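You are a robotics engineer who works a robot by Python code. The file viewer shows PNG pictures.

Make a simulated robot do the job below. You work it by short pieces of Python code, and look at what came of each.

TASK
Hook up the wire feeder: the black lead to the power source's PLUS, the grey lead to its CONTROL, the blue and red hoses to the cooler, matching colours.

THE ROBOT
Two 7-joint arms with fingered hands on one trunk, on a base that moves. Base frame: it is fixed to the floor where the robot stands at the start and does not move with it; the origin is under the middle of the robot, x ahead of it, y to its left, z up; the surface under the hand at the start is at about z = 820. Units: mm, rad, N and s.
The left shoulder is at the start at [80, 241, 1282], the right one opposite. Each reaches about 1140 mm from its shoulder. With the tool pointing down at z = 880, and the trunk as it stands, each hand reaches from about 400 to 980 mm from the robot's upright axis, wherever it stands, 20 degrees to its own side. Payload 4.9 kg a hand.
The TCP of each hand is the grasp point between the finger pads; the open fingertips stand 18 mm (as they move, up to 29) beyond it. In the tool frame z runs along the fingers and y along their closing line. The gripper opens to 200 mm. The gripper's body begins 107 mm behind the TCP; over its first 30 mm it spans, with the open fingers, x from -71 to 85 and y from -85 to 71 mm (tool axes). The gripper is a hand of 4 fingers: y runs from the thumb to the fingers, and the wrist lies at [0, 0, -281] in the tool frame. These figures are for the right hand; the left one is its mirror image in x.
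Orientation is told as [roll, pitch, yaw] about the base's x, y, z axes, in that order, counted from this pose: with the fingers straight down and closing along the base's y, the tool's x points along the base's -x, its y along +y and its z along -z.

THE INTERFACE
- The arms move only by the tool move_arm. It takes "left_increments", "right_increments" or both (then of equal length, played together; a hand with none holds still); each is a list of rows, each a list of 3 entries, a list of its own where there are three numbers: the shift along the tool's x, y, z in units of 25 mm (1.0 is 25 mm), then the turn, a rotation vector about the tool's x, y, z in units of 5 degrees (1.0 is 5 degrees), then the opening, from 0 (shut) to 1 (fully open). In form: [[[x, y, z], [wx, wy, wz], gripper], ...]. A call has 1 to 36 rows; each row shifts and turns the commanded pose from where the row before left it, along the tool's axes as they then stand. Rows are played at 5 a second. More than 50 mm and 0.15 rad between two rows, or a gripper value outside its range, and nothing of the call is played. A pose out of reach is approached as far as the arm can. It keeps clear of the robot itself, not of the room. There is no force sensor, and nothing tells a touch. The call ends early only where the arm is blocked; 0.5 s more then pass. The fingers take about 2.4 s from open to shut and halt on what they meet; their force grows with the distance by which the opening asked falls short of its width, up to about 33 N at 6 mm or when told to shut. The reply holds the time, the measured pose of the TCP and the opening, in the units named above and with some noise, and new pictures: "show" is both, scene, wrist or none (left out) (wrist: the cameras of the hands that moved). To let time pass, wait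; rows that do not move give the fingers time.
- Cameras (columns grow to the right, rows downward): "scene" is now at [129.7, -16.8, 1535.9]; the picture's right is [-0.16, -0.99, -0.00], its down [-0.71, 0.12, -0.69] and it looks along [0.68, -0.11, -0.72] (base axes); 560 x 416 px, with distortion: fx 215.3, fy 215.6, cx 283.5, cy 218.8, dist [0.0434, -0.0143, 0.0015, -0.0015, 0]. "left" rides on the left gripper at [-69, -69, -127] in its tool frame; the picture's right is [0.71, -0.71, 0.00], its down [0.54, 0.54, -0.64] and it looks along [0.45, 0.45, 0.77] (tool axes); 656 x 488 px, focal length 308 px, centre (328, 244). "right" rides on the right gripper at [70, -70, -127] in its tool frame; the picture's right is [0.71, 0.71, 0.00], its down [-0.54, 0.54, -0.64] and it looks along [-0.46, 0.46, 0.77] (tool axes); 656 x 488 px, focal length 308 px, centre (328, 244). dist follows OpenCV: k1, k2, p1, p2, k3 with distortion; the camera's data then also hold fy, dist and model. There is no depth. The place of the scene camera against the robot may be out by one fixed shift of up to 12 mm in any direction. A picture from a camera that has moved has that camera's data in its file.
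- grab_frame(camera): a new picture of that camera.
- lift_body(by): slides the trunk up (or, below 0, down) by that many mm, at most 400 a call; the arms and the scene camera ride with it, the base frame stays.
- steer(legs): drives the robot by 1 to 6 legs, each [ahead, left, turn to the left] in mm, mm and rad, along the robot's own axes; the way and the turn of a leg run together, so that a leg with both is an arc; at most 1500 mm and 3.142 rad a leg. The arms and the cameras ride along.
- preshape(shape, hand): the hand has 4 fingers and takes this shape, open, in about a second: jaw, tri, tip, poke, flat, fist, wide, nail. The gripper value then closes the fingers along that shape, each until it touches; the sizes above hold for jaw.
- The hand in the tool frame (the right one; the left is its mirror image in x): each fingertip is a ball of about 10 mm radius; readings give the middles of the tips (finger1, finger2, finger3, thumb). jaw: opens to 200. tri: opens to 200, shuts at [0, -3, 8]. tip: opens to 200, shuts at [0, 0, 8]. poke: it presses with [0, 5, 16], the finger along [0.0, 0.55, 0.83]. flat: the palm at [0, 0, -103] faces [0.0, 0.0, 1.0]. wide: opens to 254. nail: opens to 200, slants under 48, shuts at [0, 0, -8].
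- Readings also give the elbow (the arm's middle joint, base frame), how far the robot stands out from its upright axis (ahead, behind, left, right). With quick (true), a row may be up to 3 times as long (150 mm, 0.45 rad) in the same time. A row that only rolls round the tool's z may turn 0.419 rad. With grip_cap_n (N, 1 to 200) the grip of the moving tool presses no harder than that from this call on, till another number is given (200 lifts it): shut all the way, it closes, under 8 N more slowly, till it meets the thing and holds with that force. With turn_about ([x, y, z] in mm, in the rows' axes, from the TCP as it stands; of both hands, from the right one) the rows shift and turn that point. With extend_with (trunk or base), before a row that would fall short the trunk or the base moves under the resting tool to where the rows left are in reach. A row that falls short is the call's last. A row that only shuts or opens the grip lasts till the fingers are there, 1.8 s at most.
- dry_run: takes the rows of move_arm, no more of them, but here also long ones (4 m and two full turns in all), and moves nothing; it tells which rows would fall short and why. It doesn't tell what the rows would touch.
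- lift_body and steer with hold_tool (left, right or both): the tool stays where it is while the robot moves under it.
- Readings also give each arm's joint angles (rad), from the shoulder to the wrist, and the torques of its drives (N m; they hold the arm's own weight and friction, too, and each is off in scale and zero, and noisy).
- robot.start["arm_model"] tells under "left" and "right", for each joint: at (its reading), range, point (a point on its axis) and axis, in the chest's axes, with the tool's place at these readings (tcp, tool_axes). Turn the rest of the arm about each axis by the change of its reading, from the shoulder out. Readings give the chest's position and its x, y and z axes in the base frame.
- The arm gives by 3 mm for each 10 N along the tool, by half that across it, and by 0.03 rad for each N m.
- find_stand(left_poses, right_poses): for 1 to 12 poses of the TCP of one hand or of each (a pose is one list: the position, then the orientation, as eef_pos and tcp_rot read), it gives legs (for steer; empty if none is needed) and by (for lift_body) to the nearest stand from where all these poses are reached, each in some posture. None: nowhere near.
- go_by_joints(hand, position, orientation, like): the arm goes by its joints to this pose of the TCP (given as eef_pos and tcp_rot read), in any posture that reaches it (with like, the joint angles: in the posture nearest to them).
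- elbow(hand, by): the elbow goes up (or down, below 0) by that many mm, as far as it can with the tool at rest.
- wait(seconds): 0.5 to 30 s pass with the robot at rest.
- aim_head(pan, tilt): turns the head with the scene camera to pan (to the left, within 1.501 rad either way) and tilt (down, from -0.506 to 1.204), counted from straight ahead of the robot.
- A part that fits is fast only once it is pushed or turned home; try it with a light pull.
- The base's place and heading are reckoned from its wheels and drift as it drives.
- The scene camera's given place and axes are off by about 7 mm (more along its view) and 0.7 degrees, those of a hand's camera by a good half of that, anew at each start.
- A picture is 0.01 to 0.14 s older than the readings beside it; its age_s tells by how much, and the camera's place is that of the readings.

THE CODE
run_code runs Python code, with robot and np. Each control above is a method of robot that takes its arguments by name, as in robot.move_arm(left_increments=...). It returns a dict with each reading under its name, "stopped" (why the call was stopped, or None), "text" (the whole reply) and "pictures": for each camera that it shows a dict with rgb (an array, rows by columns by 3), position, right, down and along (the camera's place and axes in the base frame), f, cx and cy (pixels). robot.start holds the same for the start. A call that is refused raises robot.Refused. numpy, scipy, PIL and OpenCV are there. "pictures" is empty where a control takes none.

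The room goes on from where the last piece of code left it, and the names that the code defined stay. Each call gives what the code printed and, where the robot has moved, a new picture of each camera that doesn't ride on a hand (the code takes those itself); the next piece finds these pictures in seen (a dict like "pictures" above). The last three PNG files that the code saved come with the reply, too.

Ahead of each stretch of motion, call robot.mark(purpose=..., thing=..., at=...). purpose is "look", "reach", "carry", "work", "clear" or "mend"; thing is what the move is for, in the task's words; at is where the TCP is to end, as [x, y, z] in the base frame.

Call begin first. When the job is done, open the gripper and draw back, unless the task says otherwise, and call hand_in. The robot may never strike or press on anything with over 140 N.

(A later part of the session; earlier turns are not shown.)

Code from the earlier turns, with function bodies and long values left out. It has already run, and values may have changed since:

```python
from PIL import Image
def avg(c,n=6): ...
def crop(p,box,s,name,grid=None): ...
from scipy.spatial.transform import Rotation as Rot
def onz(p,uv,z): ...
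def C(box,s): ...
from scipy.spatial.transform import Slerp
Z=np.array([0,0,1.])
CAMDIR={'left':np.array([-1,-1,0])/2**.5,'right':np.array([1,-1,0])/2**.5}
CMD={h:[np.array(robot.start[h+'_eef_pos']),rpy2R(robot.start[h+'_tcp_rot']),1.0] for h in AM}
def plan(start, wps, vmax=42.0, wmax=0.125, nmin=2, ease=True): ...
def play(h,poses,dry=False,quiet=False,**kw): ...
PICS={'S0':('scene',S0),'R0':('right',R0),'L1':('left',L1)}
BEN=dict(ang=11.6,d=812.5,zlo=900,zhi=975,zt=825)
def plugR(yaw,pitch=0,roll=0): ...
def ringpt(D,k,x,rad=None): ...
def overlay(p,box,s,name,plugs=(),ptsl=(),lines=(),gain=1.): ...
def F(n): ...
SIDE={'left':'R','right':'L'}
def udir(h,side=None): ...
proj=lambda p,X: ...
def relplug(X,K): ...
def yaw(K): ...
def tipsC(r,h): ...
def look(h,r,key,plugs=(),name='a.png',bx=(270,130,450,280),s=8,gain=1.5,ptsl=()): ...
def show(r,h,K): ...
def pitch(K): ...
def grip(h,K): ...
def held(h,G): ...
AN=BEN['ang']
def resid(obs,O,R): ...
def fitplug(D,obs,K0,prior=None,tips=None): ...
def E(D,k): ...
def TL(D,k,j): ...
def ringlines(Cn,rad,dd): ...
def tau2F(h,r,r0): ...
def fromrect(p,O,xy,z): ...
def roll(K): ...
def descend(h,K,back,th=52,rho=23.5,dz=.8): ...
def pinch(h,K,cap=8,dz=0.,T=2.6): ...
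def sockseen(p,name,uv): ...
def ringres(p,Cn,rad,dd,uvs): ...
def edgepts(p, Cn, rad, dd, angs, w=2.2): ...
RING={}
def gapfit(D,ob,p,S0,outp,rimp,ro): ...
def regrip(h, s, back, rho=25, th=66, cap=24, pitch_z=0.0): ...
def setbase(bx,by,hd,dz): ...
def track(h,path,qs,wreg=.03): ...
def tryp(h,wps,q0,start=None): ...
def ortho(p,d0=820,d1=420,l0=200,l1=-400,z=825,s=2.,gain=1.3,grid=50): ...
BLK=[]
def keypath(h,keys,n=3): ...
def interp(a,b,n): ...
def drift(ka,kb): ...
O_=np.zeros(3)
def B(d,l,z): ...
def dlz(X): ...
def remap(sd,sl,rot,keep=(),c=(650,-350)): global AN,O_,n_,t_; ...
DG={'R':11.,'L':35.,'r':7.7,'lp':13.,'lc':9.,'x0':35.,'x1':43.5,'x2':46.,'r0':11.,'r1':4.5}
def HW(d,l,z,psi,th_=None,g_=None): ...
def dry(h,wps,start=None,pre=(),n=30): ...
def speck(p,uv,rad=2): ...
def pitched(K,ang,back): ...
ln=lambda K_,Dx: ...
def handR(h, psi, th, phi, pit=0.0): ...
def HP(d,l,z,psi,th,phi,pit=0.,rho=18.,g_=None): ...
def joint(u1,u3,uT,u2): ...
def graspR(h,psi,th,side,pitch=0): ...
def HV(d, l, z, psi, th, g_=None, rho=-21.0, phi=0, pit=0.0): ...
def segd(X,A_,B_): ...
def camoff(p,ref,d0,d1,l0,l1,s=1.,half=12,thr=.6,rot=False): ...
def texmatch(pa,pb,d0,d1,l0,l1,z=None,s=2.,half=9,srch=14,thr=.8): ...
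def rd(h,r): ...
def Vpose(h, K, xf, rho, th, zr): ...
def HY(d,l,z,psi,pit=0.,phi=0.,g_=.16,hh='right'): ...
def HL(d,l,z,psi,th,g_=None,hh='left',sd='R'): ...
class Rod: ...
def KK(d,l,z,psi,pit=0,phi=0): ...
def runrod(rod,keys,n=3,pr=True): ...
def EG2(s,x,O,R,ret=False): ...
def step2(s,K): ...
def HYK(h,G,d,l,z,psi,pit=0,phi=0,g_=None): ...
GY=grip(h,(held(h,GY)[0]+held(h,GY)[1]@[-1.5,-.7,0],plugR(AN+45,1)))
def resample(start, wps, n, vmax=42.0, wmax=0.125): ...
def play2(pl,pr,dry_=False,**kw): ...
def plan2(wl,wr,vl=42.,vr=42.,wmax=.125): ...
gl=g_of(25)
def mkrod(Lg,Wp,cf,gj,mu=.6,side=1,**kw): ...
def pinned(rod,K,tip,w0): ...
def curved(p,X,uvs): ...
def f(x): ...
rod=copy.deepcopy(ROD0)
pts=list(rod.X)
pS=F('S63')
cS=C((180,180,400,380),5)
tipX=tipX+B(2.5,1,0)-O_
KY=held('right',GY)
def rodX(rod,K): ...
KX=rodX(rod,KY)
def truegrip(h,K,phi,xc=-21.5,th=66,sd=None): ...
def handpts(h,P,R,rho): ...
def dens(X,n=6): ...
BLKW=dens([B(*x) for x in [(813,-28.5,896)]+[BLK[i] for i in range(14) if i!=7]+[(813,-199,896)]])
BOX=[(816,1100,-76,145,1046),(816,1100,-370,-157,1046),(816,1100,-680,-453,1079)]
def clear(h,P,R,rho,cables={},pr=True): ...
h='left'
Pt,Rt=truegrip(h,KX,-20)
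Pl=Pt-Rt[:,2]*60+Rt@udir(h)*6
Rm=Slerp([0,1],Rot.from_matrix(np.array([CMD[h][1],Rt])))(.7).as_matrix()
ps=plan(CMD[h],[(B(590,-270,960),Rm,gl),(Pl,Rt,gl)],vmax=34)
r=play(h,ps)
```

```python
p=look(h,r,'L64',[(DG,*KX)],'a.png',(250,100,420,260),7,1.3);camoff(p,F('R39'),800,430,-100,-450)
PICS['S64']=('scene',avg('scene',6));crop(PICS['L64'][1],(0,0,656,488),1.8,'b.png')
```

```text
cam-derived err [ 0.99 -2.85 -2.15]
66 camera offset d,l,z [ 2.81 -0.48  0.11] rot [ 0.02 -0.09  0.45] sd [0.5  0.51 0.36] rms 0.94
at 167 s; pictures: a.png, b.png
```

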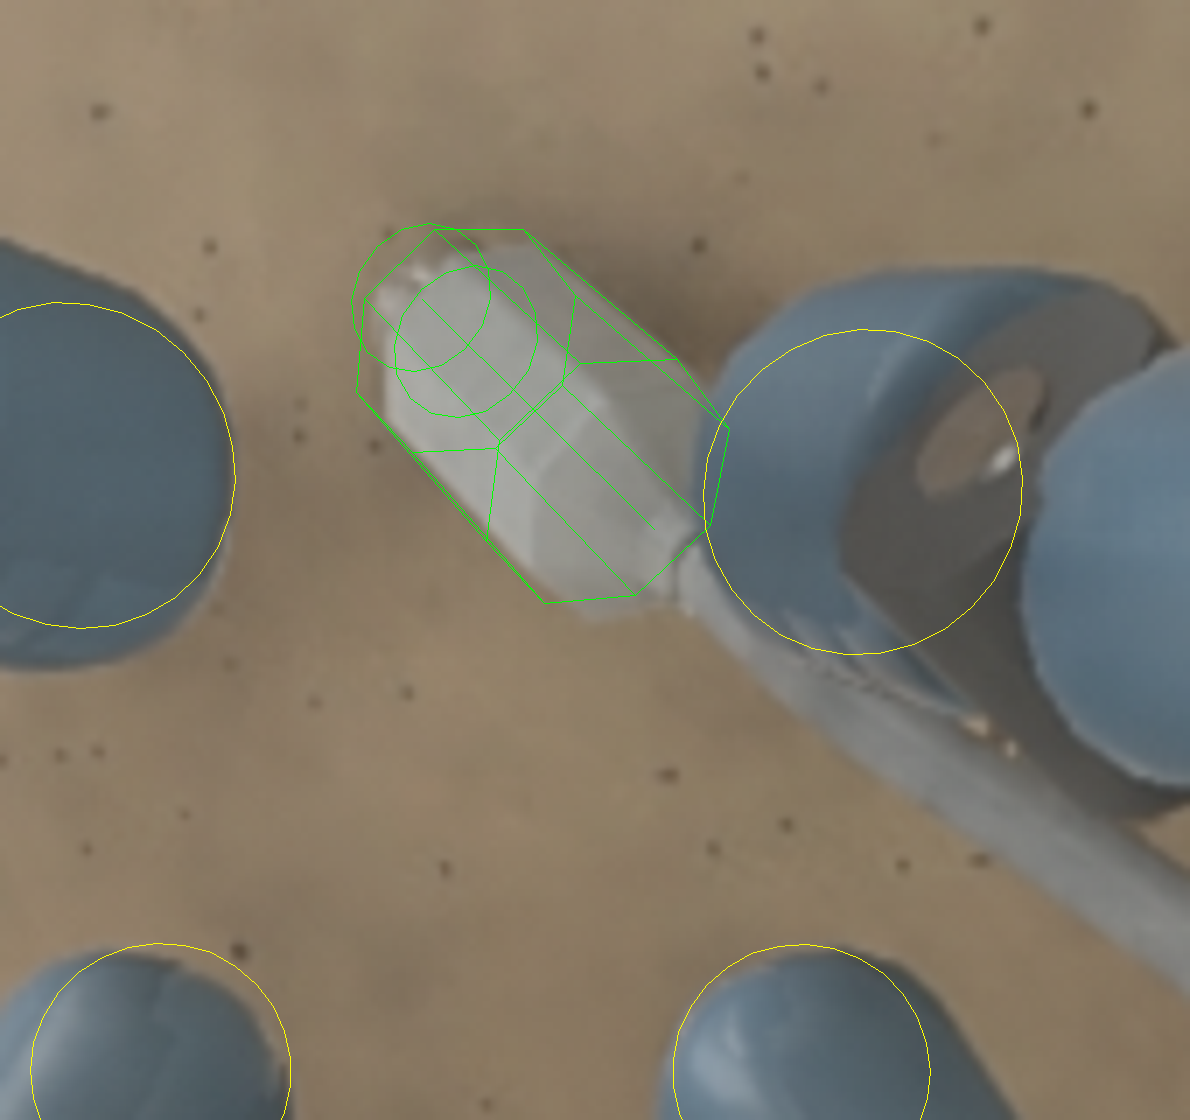

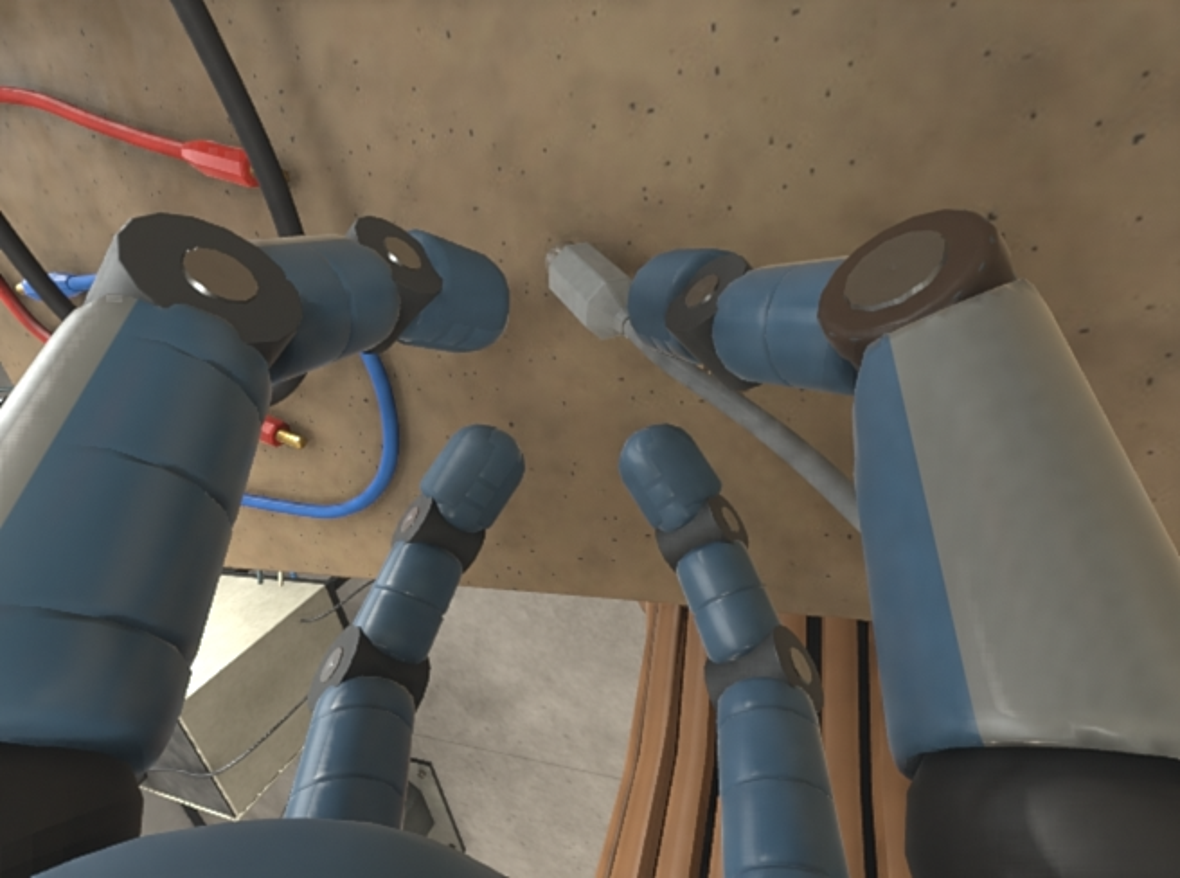

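```python
import io,contextlib
def autofit(Dx,p,rear,front,extra,K0,prior,rolls=(-15,0,15),tips=None,sig=.6):
    best=None
    for ro in rolls:
        Kx=(K0[0],K0[1]@Rot.from_euler('x',ro,degrees=True).as_matrix());K1=Kx
        for it in range(3):
            ob=list(extra)
            for pts,x in ((rear,-Dx['L']),(front,0)):
                U=np.array([proj(p,Kx[0]+Kx[1]@ringpt(Dx,k,x)) for k in range(8)]);nrm=np.array([Kx[1]@(ringpt(Dx,k,0)/Dx['R']) for k in range(8)])@((p['position']-Kx[0])/np.linalg.norm(p['position']-Kx[0]))
                for uv in pts: k=(np.linalg.norm(U-uv,axis=1)+(nrm<-.38)*50).argmin();ob.append((p,ringpt(Dx,k,x),uv,sig))
            with contextlib.redirect_stdout(io.StringIO()): Kx=fitplug(Dx,ob,K1,prior=prior,tips=tips)
        e=np.sqrt((resid(ob,*Kx)**2).mean())
        if best is None or e<best[0]: best=(e,ob,K1)
    Kx=fitplug(Dx,best[1],best[2],prior=prior,tips=tips);print('  at',dlz(Kx[0]).round(1),'head %.1f pitch %.1f roll %.1f'%(yaw(Kx)-AN,pitch(Kx),roll(Kx)));return Kx
c=C((250,100,420,260),7)
K0=(KX[0]+B(-2,-1,0)-O_,KX[1])
KX=autofit(DG,p,[c(607,398),c(535,472),c(530,560),c(585,620)],[c(385,335),c(385,415),c(455,256),c(525,245)],[(p,np.array([-45,0,0.]),c(700,578),1.2)],K0,[6,6,6,15,8,8])
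tp=KX[0]+KX[1][:,0]*12;print('pin low edge',tp[2]-7.7*np.cos(np.radians(pitch(KX)))-BEN['zt'])
overlay(p,(270,110,480,300),6,'a.png',[(DG,*KX)],lines=ln(KX,DG),ptsl=[KX[0]-KX[1][:,0]*x for x in (60,80,100,120)],gain=1.3)
overlay(F('S64'),(235,265,325,335),10,'b.png',[(DG,*KX)],ptsl=[KX[0]-KX[1][:,0]*x for x in (60,100,140)],gain=1.3)
```

```text
fit d [ 7.6   4.85 -0.88 -4.37 -1.25 -3.39] sd [2.18 1.27 0.28 1.02 0.49 0.78] res [ 0.5 -1.8 -0.  -0.5  0.2  0.6 -0.4  1.7 -0.1 -0.6  0.2 -1.4 -0.4  0.4 -1.5  0.3  1.7  0.6] yaw,pitch 70.9 -39.8
  at [ 603.  -277.   827.9] head 57.8 pitch -39.8 roll -61.8
pin low edge -6.700517273560081
at 167 s; pictures: a.png, b.png
```

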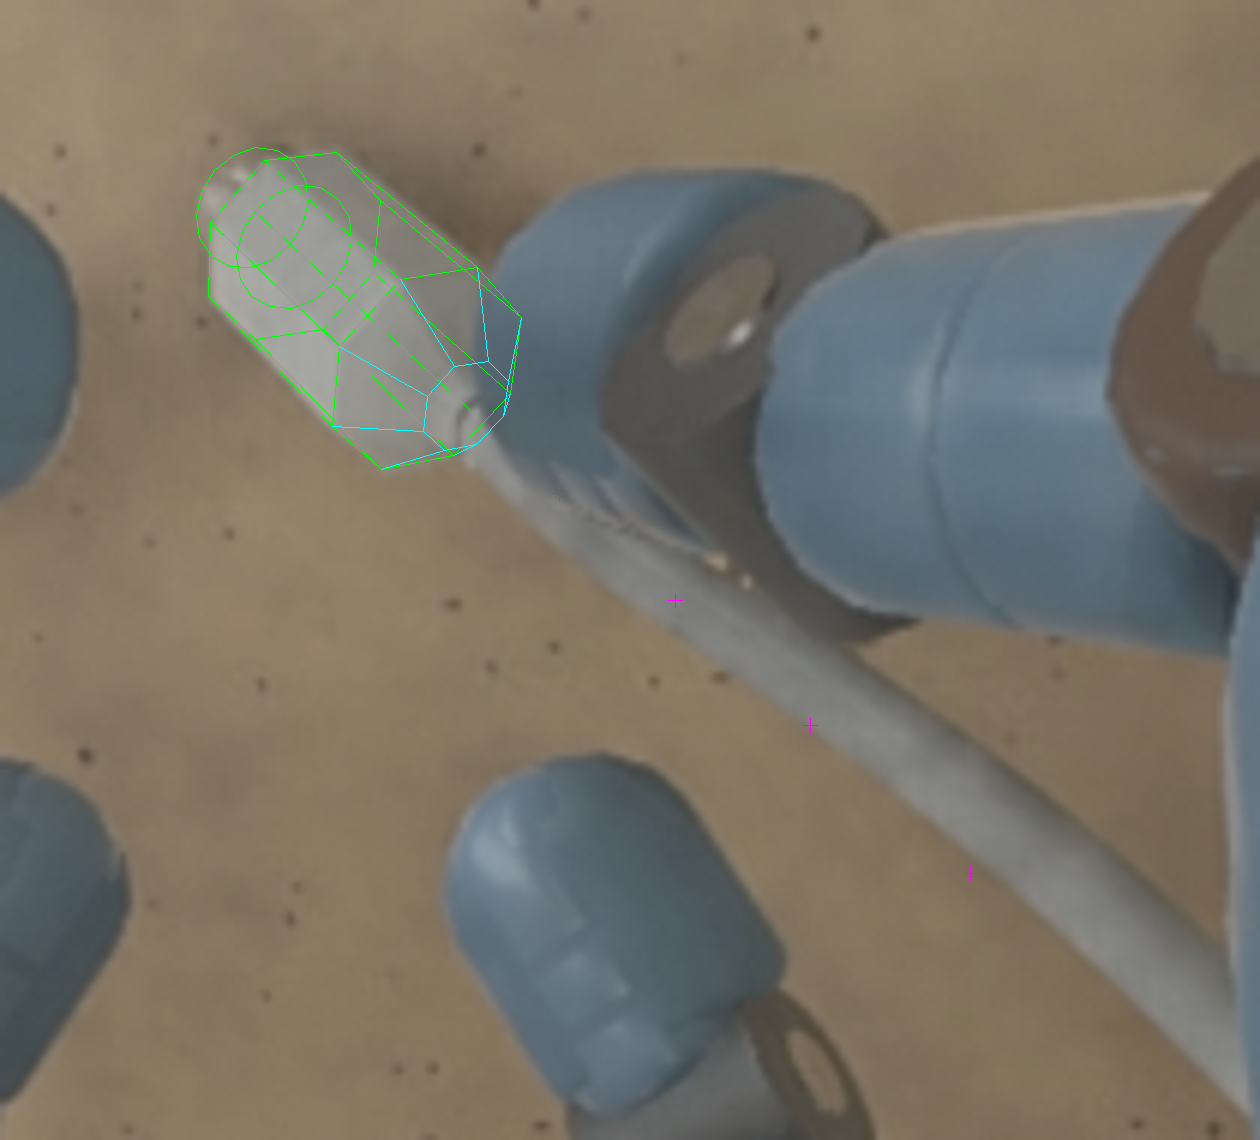

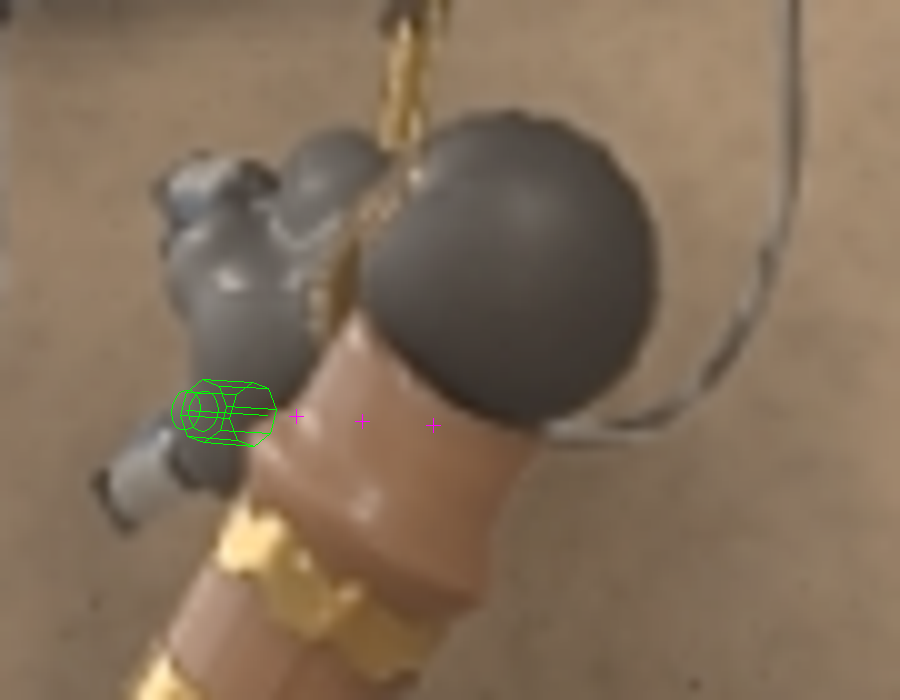

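```python
def slideto(p,K,z): v=K[0]-p['position'];return K[0]+v*(z-K[0][2])/v[2],K[1]
KX=slideto(p,KX,833.2);print(dlz(KX[0]))
Pt,Rt=truegrip(h,KX,-17,xc=-22);clear(h,Pt,Rt,25)
dry(h,[(Pt,Rt,gl),HL(640,-250,930,25,50),HL(700,-150,965,8,60),HL(740,-60,975,0,66),HL(790,-28,975,0,66)],n=36)
ps=plan(CMD[h],[(Pt-Rt[:,2]*22+Rt@udir(h)*3,Rt,gl),(Pt,Rt,gl)],vmax=16)
r=play(h,ps);show(r,h,KX)
```

```text
[ 603.34 -279.26  833.2 ]
{'bench': 0.4, 'box': 155.3, 'black': 73.8}
16 ['every row is in reach']
left t 168.4 stopped None pos [ 639.8 -155.4  853.5] err [-0.07 -1.98 -0.83] rot err deg [ 0.18 -0.02  0.24] w 51.4
  q [-0.258, -0.017, -0.483, 1.852, -0.506, -1.772, 2.667] elbow [208.9, -62.5, 1038.0] chest z 1480.8
  tips [[-35.5, -0.5, 8.5], [0.1, 35.0, 7.5], [33.7, -0.1, 8.2], [0.3, -34.9, 7.4]]
168.4 w 51.4 [[-11.5, -33.8, -2.1], [-12.4, 1.6, 33.6], [-31.5, 32.3, 1.2], [-32.7, -1.5, -33.2]] [[-35.5, -0.5, 8.5], [0.1, 35.0, 7.5], [33.7, -0.1, 8.2], [0.3, -34.9, 7.4]] err [-0.1 -2.  -0.8]
at 168 s; pictures: scene
```

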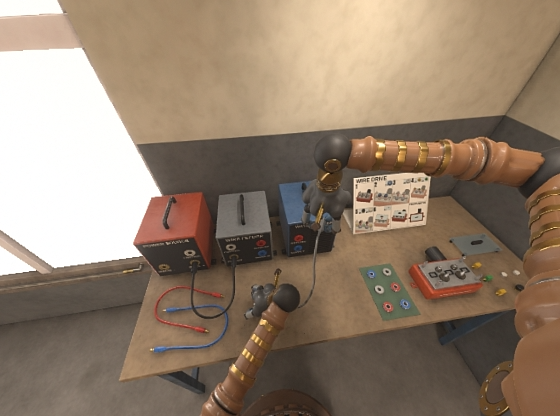

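```python
p=look(h,r,'L65',[(DG,*KX)],'a.png',(250,130,420,300),7,1.4);camoff(p,F('R39'),800,430,-100,-450)
```

```text
cam-derived err [ 0.48 -1.05 -2.42]
47 camera offset d,l,z [ 2.34 -0.23 -0.66] rot [ 0.02 -0.04  0.37] sd [0.39 0.32 0.39] rms 1.13
at 168 s; pictures: a.png
```

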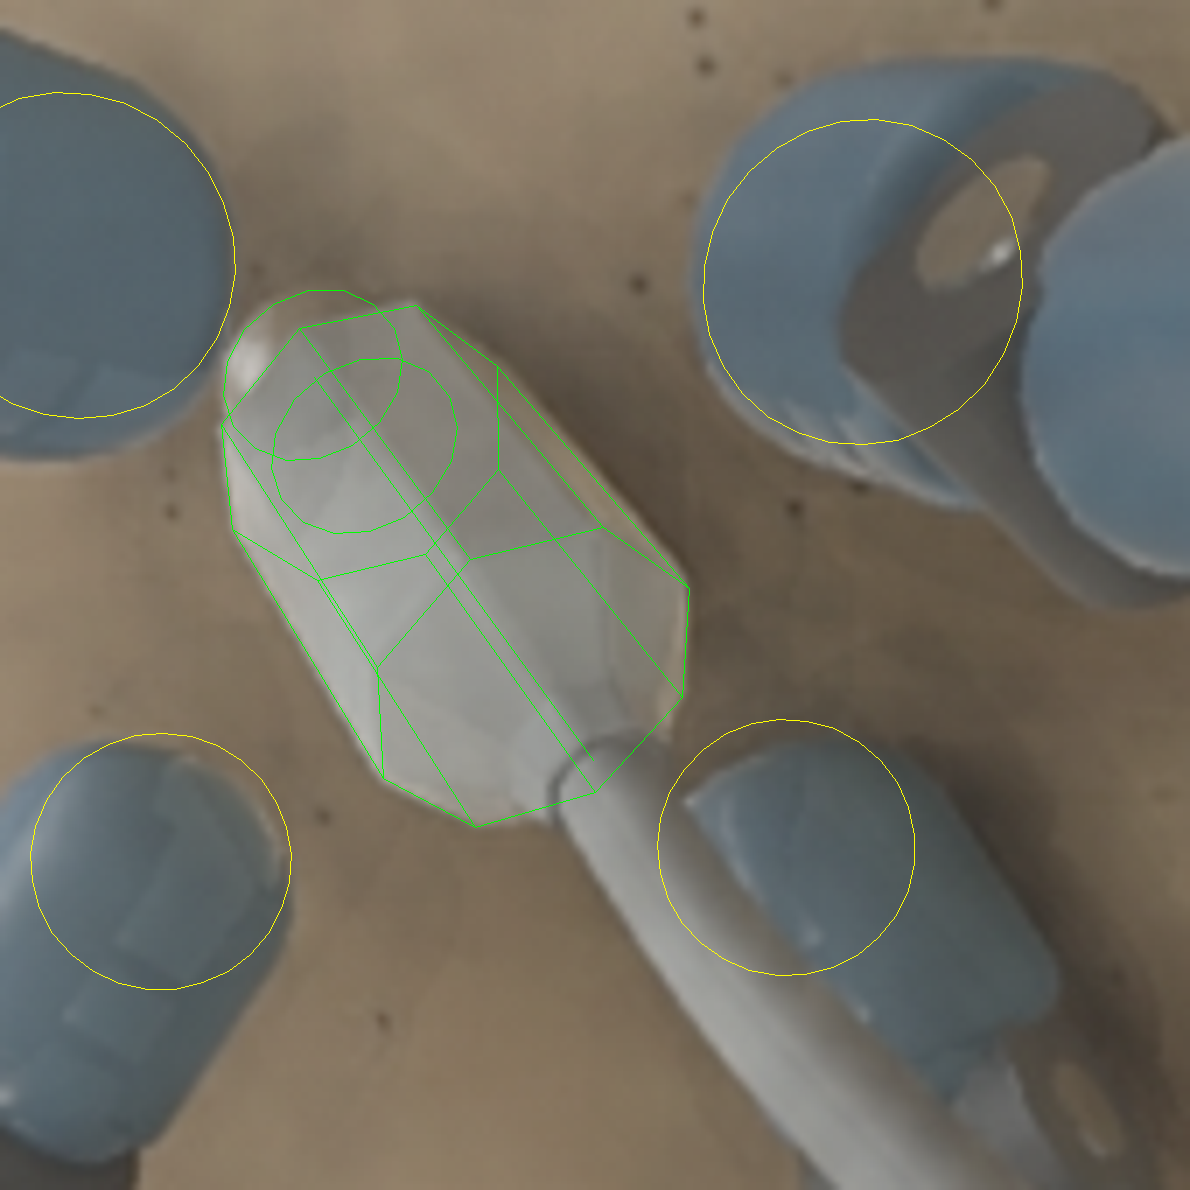

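```python
P0=CMD[h][0]+Z*1.5
r=play(h,[(P0,Rt,gl)]+[(P0,Rt,0.)]*9,grip_cap_n=16);show(r,h,KX)
```

```text
left t 171.9 stopped None pos [ 639.3 -153.7  854.5] err [-0.57 -0.28 -1.33] rot err deg [ 0.18 -0.02  0.24] w 21.9
  q [-0.258, -0.019, -0.483, 1.857, -0.508, -1.773, 2.663] elbow [208.7, -60.6, 1031.1] chest z 1480.7
  tips [[-21.5, 0.3, 7.4], [0.1, 18.7, 6.8], [16.1, 0.1, 7.3], [-1.1, -19.9, 6.4]]
171.9 w 21.9 [[-17.2, -21.7, 0.1], [-18.7, -0.4, 18.8], [-28.2, 14.2, 1.5], [-29.8, -3.4, -18.1]] [[-21.5, 0.3, 7.4], [0.1, 18.7, 6.8], [16.1, 0.1, 7.3], [-1.1, -19.9, 6.4]] err [-0.6 -0.3 -1.3]
at 172 s; pictures: scene
```

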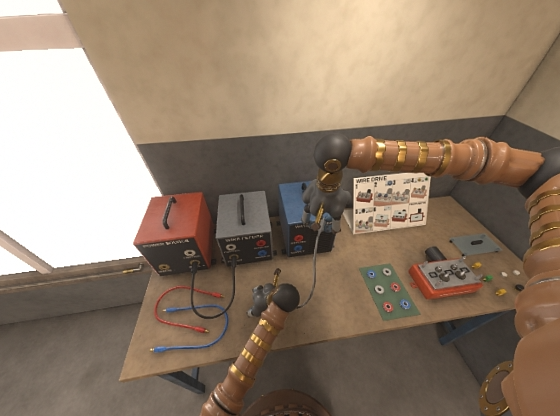

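```python
p=look(h,r,'L66',[(DG,*KX)],'a.png',(250,130,420,300),7,1.5)
```

```text
cam-derived err [ 0.46 -1.1  -3.19]
at 172 s; pictures: a.png
```

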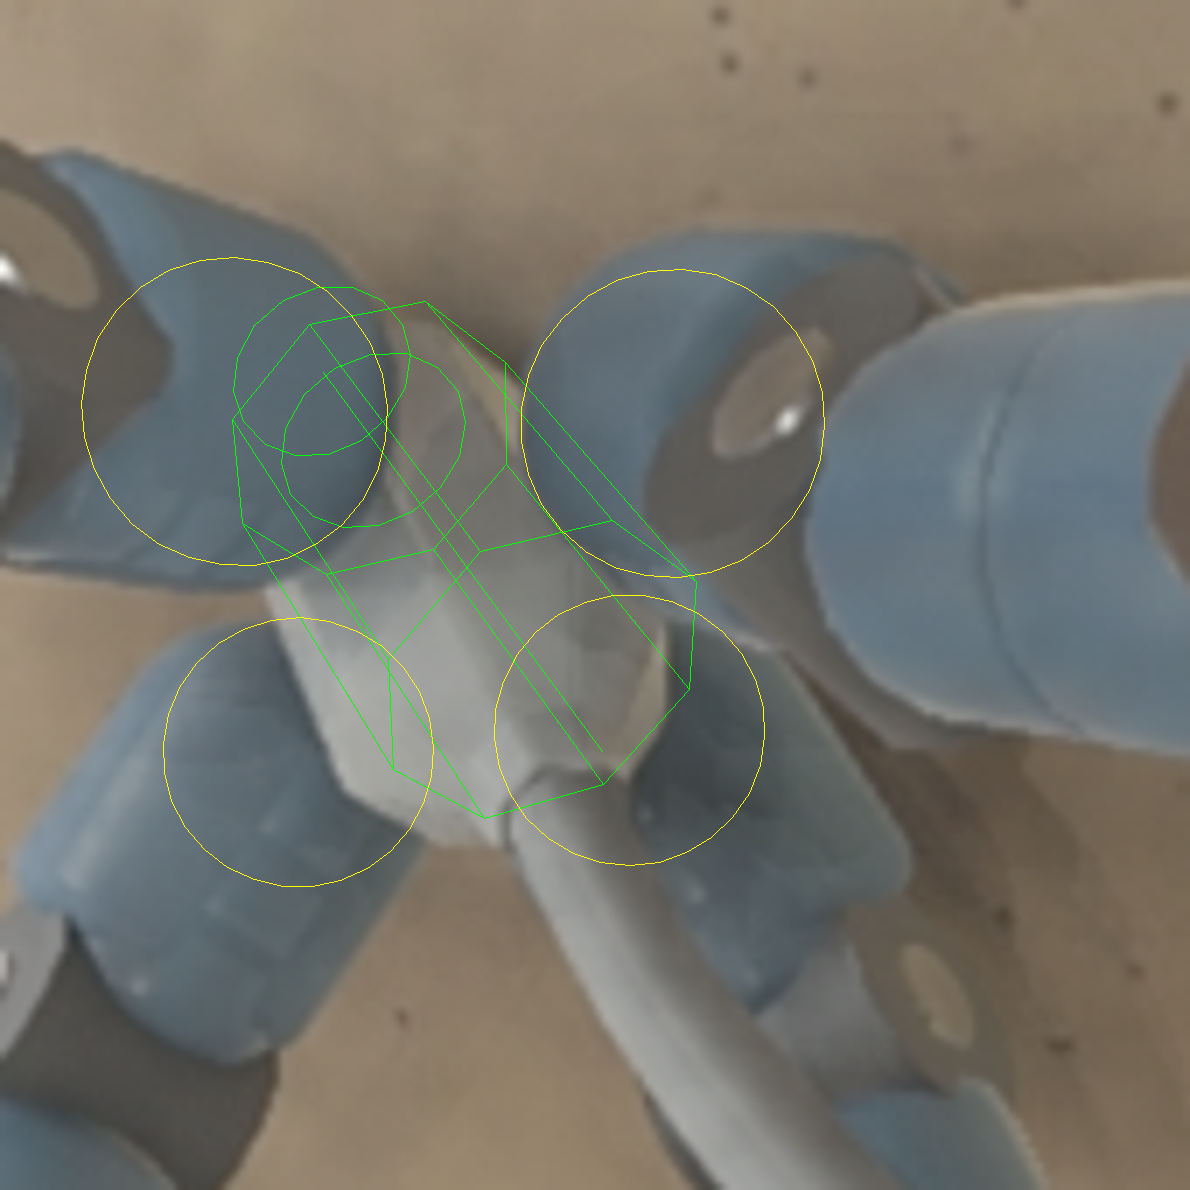

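```python
c=C((250,130,420,300),7)
def tipcon(h,r,K): t=relplug(tipsC(r,h),K);print('  tips x',t[:,0].round(1),'radial',np.hypot(t[:,1],t[:,2]).round(1))
K0=(KX[0]+Rt@[0,0,-1.5],Rt@graspR(h,0,74,'R').T@Rot.from_euler('x',-45,degrees=True).as_matrix());K0=(tipsC(r,h).mean(0)+K0[1][:,0]*22,K0[1])
KXh=autofit(DG,p,[c(345,790),c(430,845),c(665,625),c(575,560),c(440,588)],[],[(p,np.array([-45,0,0.]),c(570,820),1.),(p,E(DG,1),c(280,610),1.)][:1],K0,[3,1.5,1.5,15,8,8],rolls=(0,));tipcon(h,r,KXh)
GX=grip(h,KXh);print('rel',np.degrees(np.arcsin(GX[1][2,0])),GX[1][:,0],GX[0])
overlay(p,(250,130,420,300),7,'a.png',[(DG,*KXh)],lines=ln(KXh,DG),gain=1.5)
```

```text
fit d [ 0.07  4.36  2.58 -6.84 -2.74  0.84] sd [1.03 1.08 0.89 0.98 1.22 1.61] res [  1.8   0.2   8.4   6.  -11.8  -7.1   3.1  -2.1  -0.2   0.   -0.8   2.5] yaw,pitch 71.7 -47.0
  at [ 599.4 -280.6  832.2] head 58.5 pitch -47.0 roll -68.2
  tips x [-18.2 -18.2 -25.  -27.6] radial [23.5 17.  13.5 20.9]
rel 72.62115168289523 [-0.18  0.24  0.95] [-1.57  6.71 28.54]
at 172 s; pictures: a.png
```

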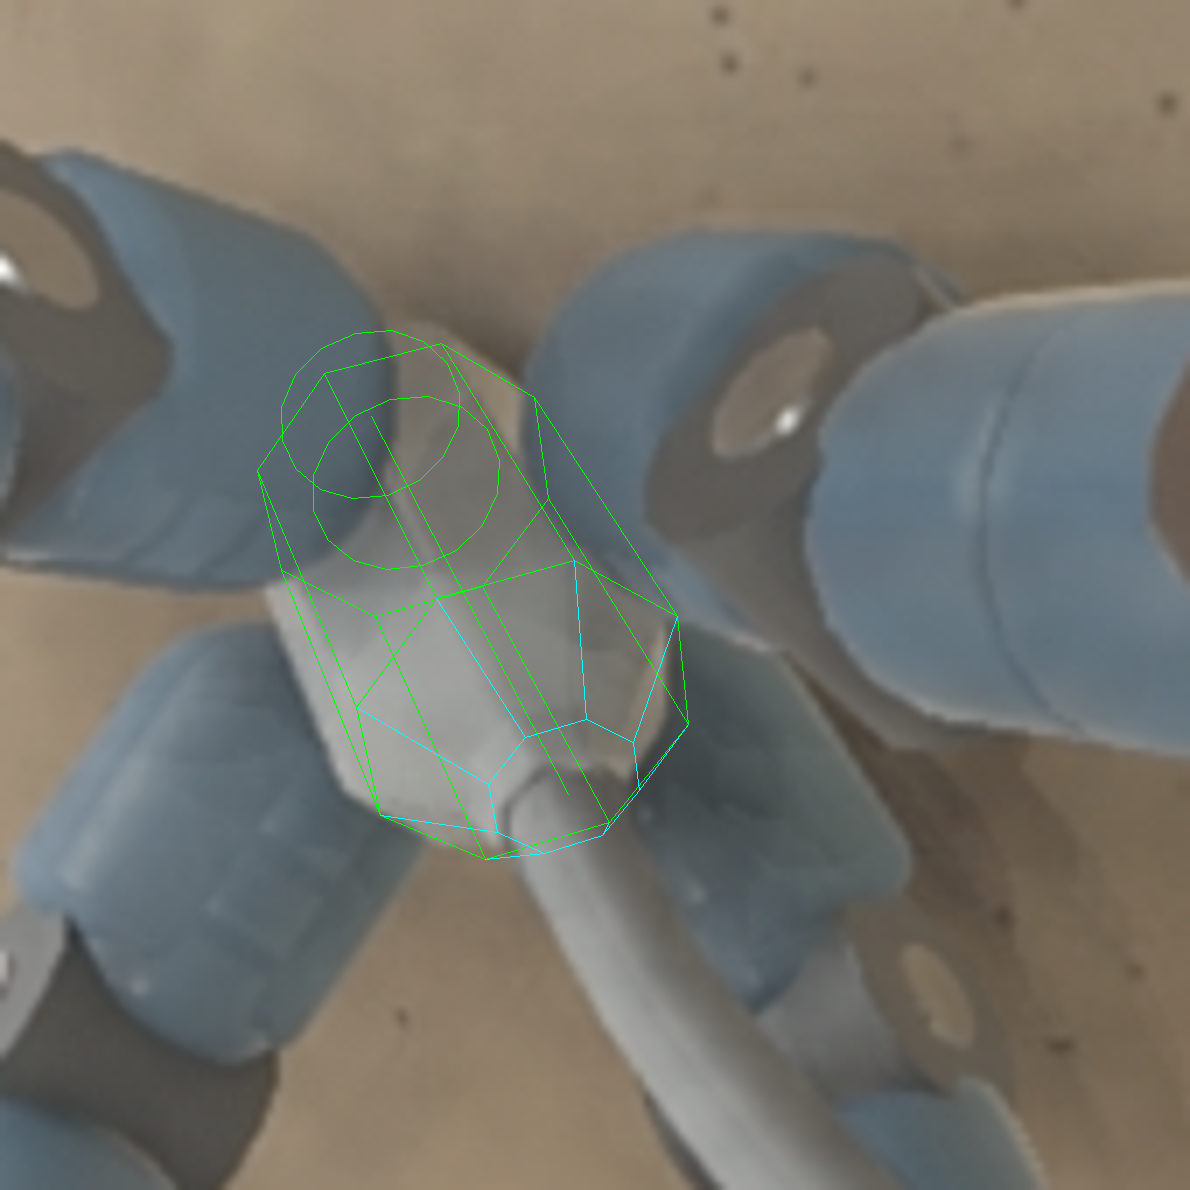

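```python
import inspect
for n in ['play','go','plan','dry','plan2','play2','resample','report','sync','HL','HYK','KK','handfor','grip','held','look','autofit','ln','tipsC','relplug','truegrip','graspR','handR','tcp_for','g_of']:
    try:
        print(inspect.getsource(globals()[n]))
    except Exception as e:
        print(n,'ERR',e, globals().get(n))
```

```text
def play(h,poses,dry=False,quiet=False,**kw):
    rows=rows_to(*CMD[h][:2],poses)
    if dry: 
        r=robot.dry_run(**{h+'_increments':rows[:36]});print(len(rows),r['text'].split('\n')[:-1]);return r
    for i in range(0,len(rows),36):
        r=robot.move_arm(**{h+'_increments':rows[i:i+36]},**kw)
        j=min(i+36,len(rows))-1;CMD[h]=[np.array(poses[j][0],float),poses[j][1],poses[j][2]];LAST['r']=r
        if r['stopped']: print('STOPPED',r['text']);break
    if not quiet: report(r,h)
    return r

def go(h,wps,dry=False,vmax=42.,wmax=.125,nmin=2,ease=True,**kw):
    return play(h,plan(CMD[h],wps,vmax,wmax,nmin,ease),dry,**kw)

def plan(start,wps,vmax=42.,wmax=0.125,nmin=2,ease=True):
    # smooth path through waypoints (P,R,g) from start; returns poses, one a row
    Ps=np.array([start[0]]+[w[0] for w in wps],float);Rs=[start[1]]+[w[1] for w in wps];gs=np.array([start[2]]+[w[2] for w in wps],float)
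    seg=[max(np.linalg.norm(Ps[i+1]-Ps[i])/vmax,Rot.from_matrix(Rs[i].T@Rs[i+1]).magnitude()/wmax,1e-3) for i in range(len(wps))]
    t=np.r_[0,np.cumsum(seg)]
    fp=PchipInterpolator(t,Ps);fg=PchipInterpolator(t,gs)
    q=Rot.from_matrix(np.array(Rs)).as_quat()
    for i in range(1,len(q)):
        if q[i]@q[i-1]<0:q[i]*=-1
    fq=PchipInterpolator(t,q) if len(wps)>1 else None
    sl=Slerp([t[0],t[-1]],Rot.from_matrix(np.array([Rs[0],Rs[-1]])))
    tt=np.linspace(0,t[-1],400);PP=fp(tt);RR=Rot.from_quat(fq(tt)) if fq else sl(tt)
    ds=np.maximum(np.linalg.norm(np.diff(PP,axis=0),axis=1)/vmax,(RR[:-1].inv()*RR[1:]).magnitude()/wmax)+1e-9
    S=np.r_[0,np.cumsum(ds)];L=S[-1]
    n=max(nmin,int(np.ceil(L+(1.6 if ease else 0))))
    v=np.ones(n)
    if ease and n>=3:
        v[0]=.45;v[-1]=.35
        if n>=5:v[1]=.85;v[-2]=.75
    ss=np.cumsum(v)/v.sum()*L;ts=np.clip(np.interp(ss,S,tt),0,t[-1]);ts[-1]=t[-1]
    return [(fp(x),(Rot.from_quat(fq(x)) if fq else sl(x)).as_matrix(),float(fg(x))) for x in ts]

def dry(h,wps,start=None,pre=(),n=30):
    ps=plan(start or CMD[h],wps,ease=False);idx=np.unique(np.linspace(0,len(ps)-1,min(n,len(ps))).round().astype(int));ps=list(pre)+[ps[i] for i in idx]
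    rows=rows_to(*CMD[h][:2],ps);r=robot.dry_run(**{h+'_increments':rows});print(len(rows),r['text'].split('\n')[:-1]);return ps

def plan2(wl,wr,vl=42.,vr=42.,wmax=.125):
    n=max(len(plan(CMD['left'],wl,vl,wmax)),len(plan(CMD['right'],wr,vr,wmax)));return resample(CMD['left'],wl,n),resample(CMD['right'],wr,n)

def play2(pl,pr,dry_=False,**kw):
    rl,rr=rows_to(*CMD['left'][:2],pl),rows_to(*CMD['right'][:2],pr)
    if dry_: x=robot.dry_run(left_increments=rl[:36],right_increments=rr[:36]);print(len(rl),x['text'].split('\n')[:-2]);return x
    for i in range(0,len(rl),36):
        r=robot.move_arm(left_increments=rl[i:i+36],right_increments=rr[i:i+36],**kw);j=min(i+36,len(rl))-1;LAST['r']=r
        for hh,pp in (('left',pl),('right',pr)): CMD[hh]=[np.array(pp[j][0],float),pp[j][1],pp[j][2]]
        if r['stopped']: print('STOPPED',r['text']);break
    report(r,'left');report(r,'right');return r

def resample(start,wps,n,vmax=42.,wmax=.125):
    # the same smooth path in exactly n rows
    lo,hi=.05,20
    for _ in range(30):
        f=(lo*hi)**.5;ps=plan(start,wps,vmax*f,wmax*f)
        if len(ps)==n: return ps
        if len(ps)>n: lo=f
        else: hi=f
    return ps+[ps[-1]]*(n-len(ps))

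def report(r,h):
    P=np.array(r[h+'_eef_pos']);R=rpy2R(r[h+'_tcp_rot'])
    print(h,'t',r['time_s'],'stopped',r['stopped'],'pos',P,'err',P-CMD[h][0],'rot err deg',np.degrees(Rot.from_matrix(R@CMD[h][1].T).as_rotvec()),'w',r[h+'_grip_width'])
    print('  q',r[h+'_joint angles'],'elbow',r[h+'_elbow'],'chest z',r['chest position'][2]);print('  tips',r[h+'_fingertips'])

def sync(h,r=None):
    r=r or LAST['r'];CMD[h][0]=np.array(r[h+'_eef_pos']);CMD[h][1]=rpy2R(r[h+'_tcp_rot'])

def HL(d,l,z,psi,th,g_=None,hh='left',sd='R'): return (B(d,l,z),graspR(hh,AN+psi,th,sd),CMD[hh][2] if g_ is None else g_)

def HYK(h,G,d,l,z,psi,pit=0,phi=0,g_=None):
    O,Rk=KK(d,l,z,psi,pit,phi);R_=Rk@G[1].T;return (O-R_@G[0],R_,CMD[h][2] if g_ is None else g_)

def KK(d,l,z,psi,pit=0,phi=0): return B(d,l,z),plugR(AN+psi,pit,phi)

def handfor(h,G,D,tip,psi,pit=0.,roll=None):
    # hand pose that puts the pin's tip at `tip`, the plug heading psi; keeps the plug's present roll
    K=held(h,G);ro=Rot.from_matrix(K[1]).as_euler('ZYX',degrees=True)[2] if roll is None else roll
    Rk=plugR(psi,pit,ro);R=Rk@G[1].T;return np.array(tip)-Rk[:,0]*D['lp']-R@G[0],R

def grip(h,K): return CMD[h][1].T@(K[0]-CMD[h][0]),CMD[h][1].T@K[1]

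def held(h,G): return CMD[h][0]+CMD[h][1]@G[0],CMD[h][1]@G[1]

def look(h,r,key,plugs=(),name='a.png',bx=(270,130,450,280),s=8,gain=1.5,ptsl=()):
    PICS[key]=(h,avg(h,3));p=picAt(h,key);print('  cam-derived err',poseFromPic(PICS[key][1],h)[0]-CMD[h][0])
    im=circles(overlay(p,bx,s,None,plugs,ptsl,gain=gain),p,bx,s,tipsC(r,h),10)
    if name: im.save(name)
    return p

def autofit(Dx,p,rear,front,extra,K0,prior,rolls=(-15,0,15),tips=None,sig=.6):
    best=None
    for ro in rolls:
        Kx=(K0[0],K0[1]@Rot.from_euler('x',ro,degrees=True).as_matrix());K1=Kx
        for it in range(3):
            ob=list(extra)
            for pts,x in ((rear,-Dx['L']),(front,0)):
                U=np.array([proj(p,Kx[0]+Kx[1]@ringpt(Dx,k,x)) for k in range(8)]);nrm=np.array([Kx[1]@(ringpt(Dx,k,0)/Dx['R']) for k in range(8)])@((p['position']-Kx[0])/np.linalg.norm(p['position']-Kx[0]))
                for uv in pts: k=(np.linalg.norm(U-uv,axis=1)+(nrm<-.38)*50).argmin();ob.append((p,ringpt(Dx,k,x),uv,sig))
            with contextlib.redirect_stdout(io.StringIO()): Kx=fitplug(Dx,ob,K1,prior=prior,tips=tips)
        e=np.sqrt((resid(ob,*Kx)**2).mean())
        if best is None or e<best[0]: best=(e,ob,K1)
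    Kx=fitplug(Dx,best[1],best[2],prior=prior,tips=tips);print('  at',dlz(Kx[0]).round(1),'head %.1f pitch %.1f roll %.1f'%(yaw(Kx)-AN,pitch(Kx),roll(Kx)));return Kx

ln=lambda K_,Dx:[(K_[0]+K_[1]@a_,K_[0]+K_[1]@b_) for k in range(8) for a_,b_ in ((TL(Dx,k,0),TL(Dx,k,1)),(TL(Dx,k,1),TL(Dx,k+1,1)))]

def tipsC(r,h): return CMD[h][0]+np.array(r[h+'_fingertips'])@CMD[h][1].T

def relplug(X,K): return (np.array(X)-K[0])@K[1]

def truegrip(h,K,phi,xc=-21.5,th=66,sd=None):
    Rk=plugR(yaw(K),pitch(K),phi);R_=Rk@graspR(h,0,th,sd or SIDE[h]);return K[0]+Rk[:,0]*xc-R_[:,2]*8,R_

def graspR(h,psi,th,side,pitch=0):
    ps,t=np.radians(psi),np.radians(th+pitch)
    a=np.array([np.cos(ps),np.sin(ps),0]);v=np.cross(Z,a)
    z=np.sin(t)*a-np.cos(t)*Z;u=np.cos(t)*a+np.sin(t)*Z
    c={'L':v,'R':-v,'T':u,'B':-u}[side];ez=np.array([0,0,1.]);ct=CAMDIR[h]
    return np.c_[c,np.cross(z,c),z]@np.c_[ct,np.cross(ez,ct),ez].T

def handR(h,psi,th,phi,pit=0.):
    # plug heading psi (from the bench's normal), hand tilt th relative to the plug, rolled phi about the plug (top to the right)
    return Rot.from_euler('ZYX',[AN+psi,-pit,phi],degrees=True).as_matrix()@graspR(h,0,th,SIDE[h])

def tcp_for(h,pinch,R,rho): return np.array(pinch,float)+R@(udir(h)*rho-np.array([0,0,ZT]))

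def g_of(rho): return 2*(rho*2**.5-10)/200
at 172 s; pictures: none, as the robot has not moved
```

```python
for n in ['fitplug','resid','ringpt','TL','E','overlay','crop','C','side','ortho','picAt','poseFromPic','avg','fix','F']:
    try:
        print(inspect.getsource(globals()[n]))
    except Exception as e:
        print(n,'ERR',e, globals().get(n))
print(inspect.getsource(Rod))
print(DG,RING,GX,GY)
PICS['L67']=('left',avg('left',3));PICS['R67']=('right',avg('right',3));PICS['S67']=('scene',avg('scene',3))
Image.fromarray(PICS['L67'][1]['rgb'].astype(np.uint8)).resize((1312,976),Image.BICUBIC).save('a.png')
Image.fromarray(PICS['R67'][1]['rgb'].astype(np.uint8)).resize((1312,976),Image.BICUBIC).save('b.png')
Image.fromarray(PICS['S67'][1]['rgb'].astype(np.uint8)).resize((1400,1040),Image.BICUBIC).save('c.png')
```

```text
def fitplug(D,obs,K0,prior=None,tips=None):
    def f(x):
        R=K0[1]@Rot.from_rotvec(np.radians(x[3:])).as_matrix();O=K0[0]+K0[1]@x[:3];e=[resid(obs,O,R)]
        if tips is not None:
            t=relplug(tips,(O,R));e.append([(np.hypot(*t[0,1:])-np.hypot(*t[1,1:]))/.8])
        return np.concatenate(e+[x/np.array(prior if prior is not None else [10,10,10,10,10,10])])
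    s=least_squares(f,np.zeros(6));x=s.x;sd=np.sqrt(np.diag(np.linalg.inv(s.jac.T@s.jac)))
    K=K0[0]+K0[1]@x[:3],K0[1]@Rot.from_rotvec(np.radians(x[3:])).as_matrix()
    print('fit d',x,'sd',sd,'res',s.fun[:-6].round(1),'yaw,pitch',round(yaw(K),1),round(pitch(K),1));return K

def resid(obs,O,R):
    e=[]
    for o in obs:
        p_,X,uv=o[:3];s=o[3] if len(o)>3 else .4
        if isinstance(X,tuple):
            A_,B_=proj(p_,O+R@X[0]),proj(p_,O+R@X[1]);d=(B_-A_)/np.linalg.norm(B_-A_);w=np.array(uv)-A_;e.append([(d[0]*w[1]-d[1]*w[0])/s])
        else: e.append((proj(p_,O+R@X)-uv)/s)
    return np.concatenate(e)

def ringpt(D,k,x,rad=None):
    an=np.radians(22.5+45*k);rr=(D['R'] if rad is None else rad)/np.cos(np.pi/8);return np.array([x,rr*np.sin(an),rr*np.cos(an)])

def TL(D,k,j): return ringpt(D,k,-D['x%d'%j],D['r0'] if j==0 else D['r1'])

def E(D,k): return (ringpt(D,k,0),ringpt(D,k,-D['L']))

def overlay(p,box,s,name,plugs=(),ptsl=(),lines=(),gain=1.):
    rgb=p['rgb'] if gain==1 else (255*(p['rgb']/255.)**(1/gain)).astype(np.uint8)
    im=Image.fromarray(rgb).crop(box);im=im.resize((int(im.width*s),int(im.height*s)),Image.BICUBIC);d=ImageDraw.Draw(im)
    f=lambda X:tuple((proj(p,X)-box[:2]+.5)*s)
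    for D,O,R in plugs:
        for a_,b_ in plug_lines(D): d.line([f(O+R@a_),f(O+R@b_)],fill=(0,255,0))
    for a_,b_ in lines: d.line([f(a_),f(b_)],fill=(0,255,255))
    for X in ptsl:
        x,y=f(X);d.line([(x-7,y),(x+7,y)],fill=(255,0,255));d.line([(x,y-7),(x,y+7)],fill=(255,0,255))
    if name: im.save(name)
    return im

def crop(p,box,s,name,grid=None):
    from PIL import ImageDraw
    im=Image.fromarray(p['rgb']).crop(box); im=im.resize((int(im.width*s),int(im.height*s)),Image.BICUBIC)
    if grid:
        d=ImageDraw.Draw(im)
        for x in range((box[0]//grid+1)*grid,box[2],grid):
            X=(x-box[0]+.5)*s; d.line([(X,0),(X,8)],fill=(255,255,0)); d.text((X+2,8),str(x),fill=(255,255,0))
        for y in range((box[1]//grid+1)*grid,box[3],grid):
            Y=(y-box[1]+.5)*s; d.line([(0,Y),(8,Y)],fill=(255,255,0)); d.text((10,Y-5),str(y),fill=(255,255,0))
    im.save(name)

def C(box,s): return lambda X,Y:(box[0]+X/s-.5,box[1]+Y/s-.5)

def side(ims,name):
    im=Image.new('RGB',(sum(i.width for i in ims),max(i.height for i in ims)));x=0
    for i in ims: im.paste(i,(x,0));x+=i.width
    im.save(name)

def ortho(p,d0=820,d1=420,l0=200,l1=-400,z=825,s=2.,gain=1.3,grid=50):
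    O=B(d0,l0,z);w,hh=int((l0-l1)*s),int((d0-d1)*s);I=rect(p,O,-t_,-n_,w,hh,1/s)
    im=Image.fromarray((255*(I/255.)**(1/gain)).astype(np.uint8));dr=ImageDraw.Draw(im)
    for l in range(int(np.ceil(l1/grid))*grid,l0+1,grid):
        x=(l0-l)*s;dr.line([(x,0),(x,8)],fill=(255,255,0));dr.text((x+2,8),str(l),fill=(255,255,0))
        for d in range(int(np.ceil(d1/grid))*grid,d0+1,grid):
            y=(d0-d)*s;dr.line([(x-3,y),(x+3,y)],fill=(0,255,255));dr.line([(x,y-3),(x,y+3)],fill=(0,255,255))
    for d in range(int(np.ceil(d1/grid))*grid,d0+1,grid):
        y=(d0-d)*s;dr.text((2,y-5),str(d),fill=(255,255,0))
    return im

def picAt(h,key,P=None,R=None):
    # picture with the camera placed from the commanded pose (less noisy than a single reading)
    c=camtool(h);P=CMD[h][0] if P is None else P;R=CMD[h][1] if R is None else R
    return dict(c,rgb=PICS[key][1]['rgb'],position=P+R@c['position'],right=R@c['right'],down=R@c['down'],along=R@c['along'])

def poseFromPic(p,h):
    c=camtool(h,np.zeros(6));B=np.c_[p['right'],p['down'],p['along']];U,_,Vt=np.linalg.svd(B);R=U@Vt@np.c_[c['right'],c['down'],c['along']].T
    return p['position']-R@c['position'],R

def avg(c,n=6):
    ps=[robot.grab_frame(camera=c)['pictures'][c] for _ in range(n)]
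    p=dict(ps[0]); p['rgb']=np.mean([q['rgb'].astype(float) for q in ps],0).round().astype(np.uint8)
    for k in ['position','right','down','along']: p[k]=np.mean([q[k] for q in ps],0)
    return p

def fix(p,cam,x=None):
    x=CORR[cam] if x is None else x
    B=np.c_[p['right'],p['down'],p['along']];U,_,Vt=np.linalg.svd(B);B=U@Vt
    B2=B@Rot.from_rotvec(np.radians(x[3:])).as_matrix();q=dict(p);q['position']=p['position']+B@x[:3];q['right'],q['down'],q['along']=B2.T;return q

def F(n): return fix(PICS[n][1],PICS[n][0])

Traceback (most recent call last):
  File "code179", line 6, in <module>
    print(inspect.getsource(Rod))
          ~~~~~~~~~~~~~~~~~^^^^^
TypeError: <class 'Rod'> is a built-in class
at 172 s; pictures: none, as the robot has not moved
```

```python
print(DG,RING,GX,GY)
PICS['L67']=('left',avg('left',3));PICS['R67']=('right',avg('right',3));PICS['S67']=('scene',avg('scene',3))
Image.fromarray(PICS['L67'][1]['rgb'].astype(np.uint8)).resize((1312,976),Image.BICUBIC).save('a.png')
Image.fromarray(PICS['R67'][1]['rgb'].astype(np.uint8)).resize((1312,976),Image.BICUBIC).save('b.png')
Image.fromarray(PICS['S67'][1]['rgb'].astype(np.uint8)).resize((1400,1040),Image.BICUBIC).save('c.png')
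```

```text
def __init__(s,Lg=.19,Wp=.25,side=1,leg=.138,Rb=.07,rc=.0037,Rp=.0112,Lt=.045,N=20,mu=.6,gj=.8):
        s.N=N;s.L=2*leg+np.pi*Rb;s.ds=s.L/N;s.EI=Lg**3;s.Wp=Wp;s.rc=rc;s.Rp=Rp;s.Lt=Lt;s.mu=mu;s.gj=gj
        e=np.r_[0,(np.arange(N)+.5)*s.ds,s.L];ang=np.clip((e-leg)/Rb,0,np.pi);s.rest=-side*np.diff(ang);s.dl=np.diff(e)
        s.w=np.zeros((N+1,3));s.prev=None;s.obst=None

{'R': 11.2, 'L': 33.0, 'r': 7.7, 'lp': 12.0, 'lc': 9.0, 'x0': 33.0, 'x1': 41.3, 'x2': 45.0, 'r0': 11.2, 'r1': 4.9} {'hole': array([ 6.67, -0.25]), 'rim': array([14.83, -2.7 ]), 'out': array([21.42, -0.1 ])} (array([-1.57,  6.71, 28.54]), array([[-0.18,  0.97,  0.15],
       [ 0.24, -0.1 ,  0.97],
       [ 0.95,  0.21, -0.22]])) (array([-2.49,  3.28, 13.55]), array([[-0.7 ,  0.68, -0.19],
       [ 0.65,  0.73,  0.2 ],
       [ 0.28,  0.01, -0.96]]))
at 172 s; pictures: a.png, b.png, c.png
```

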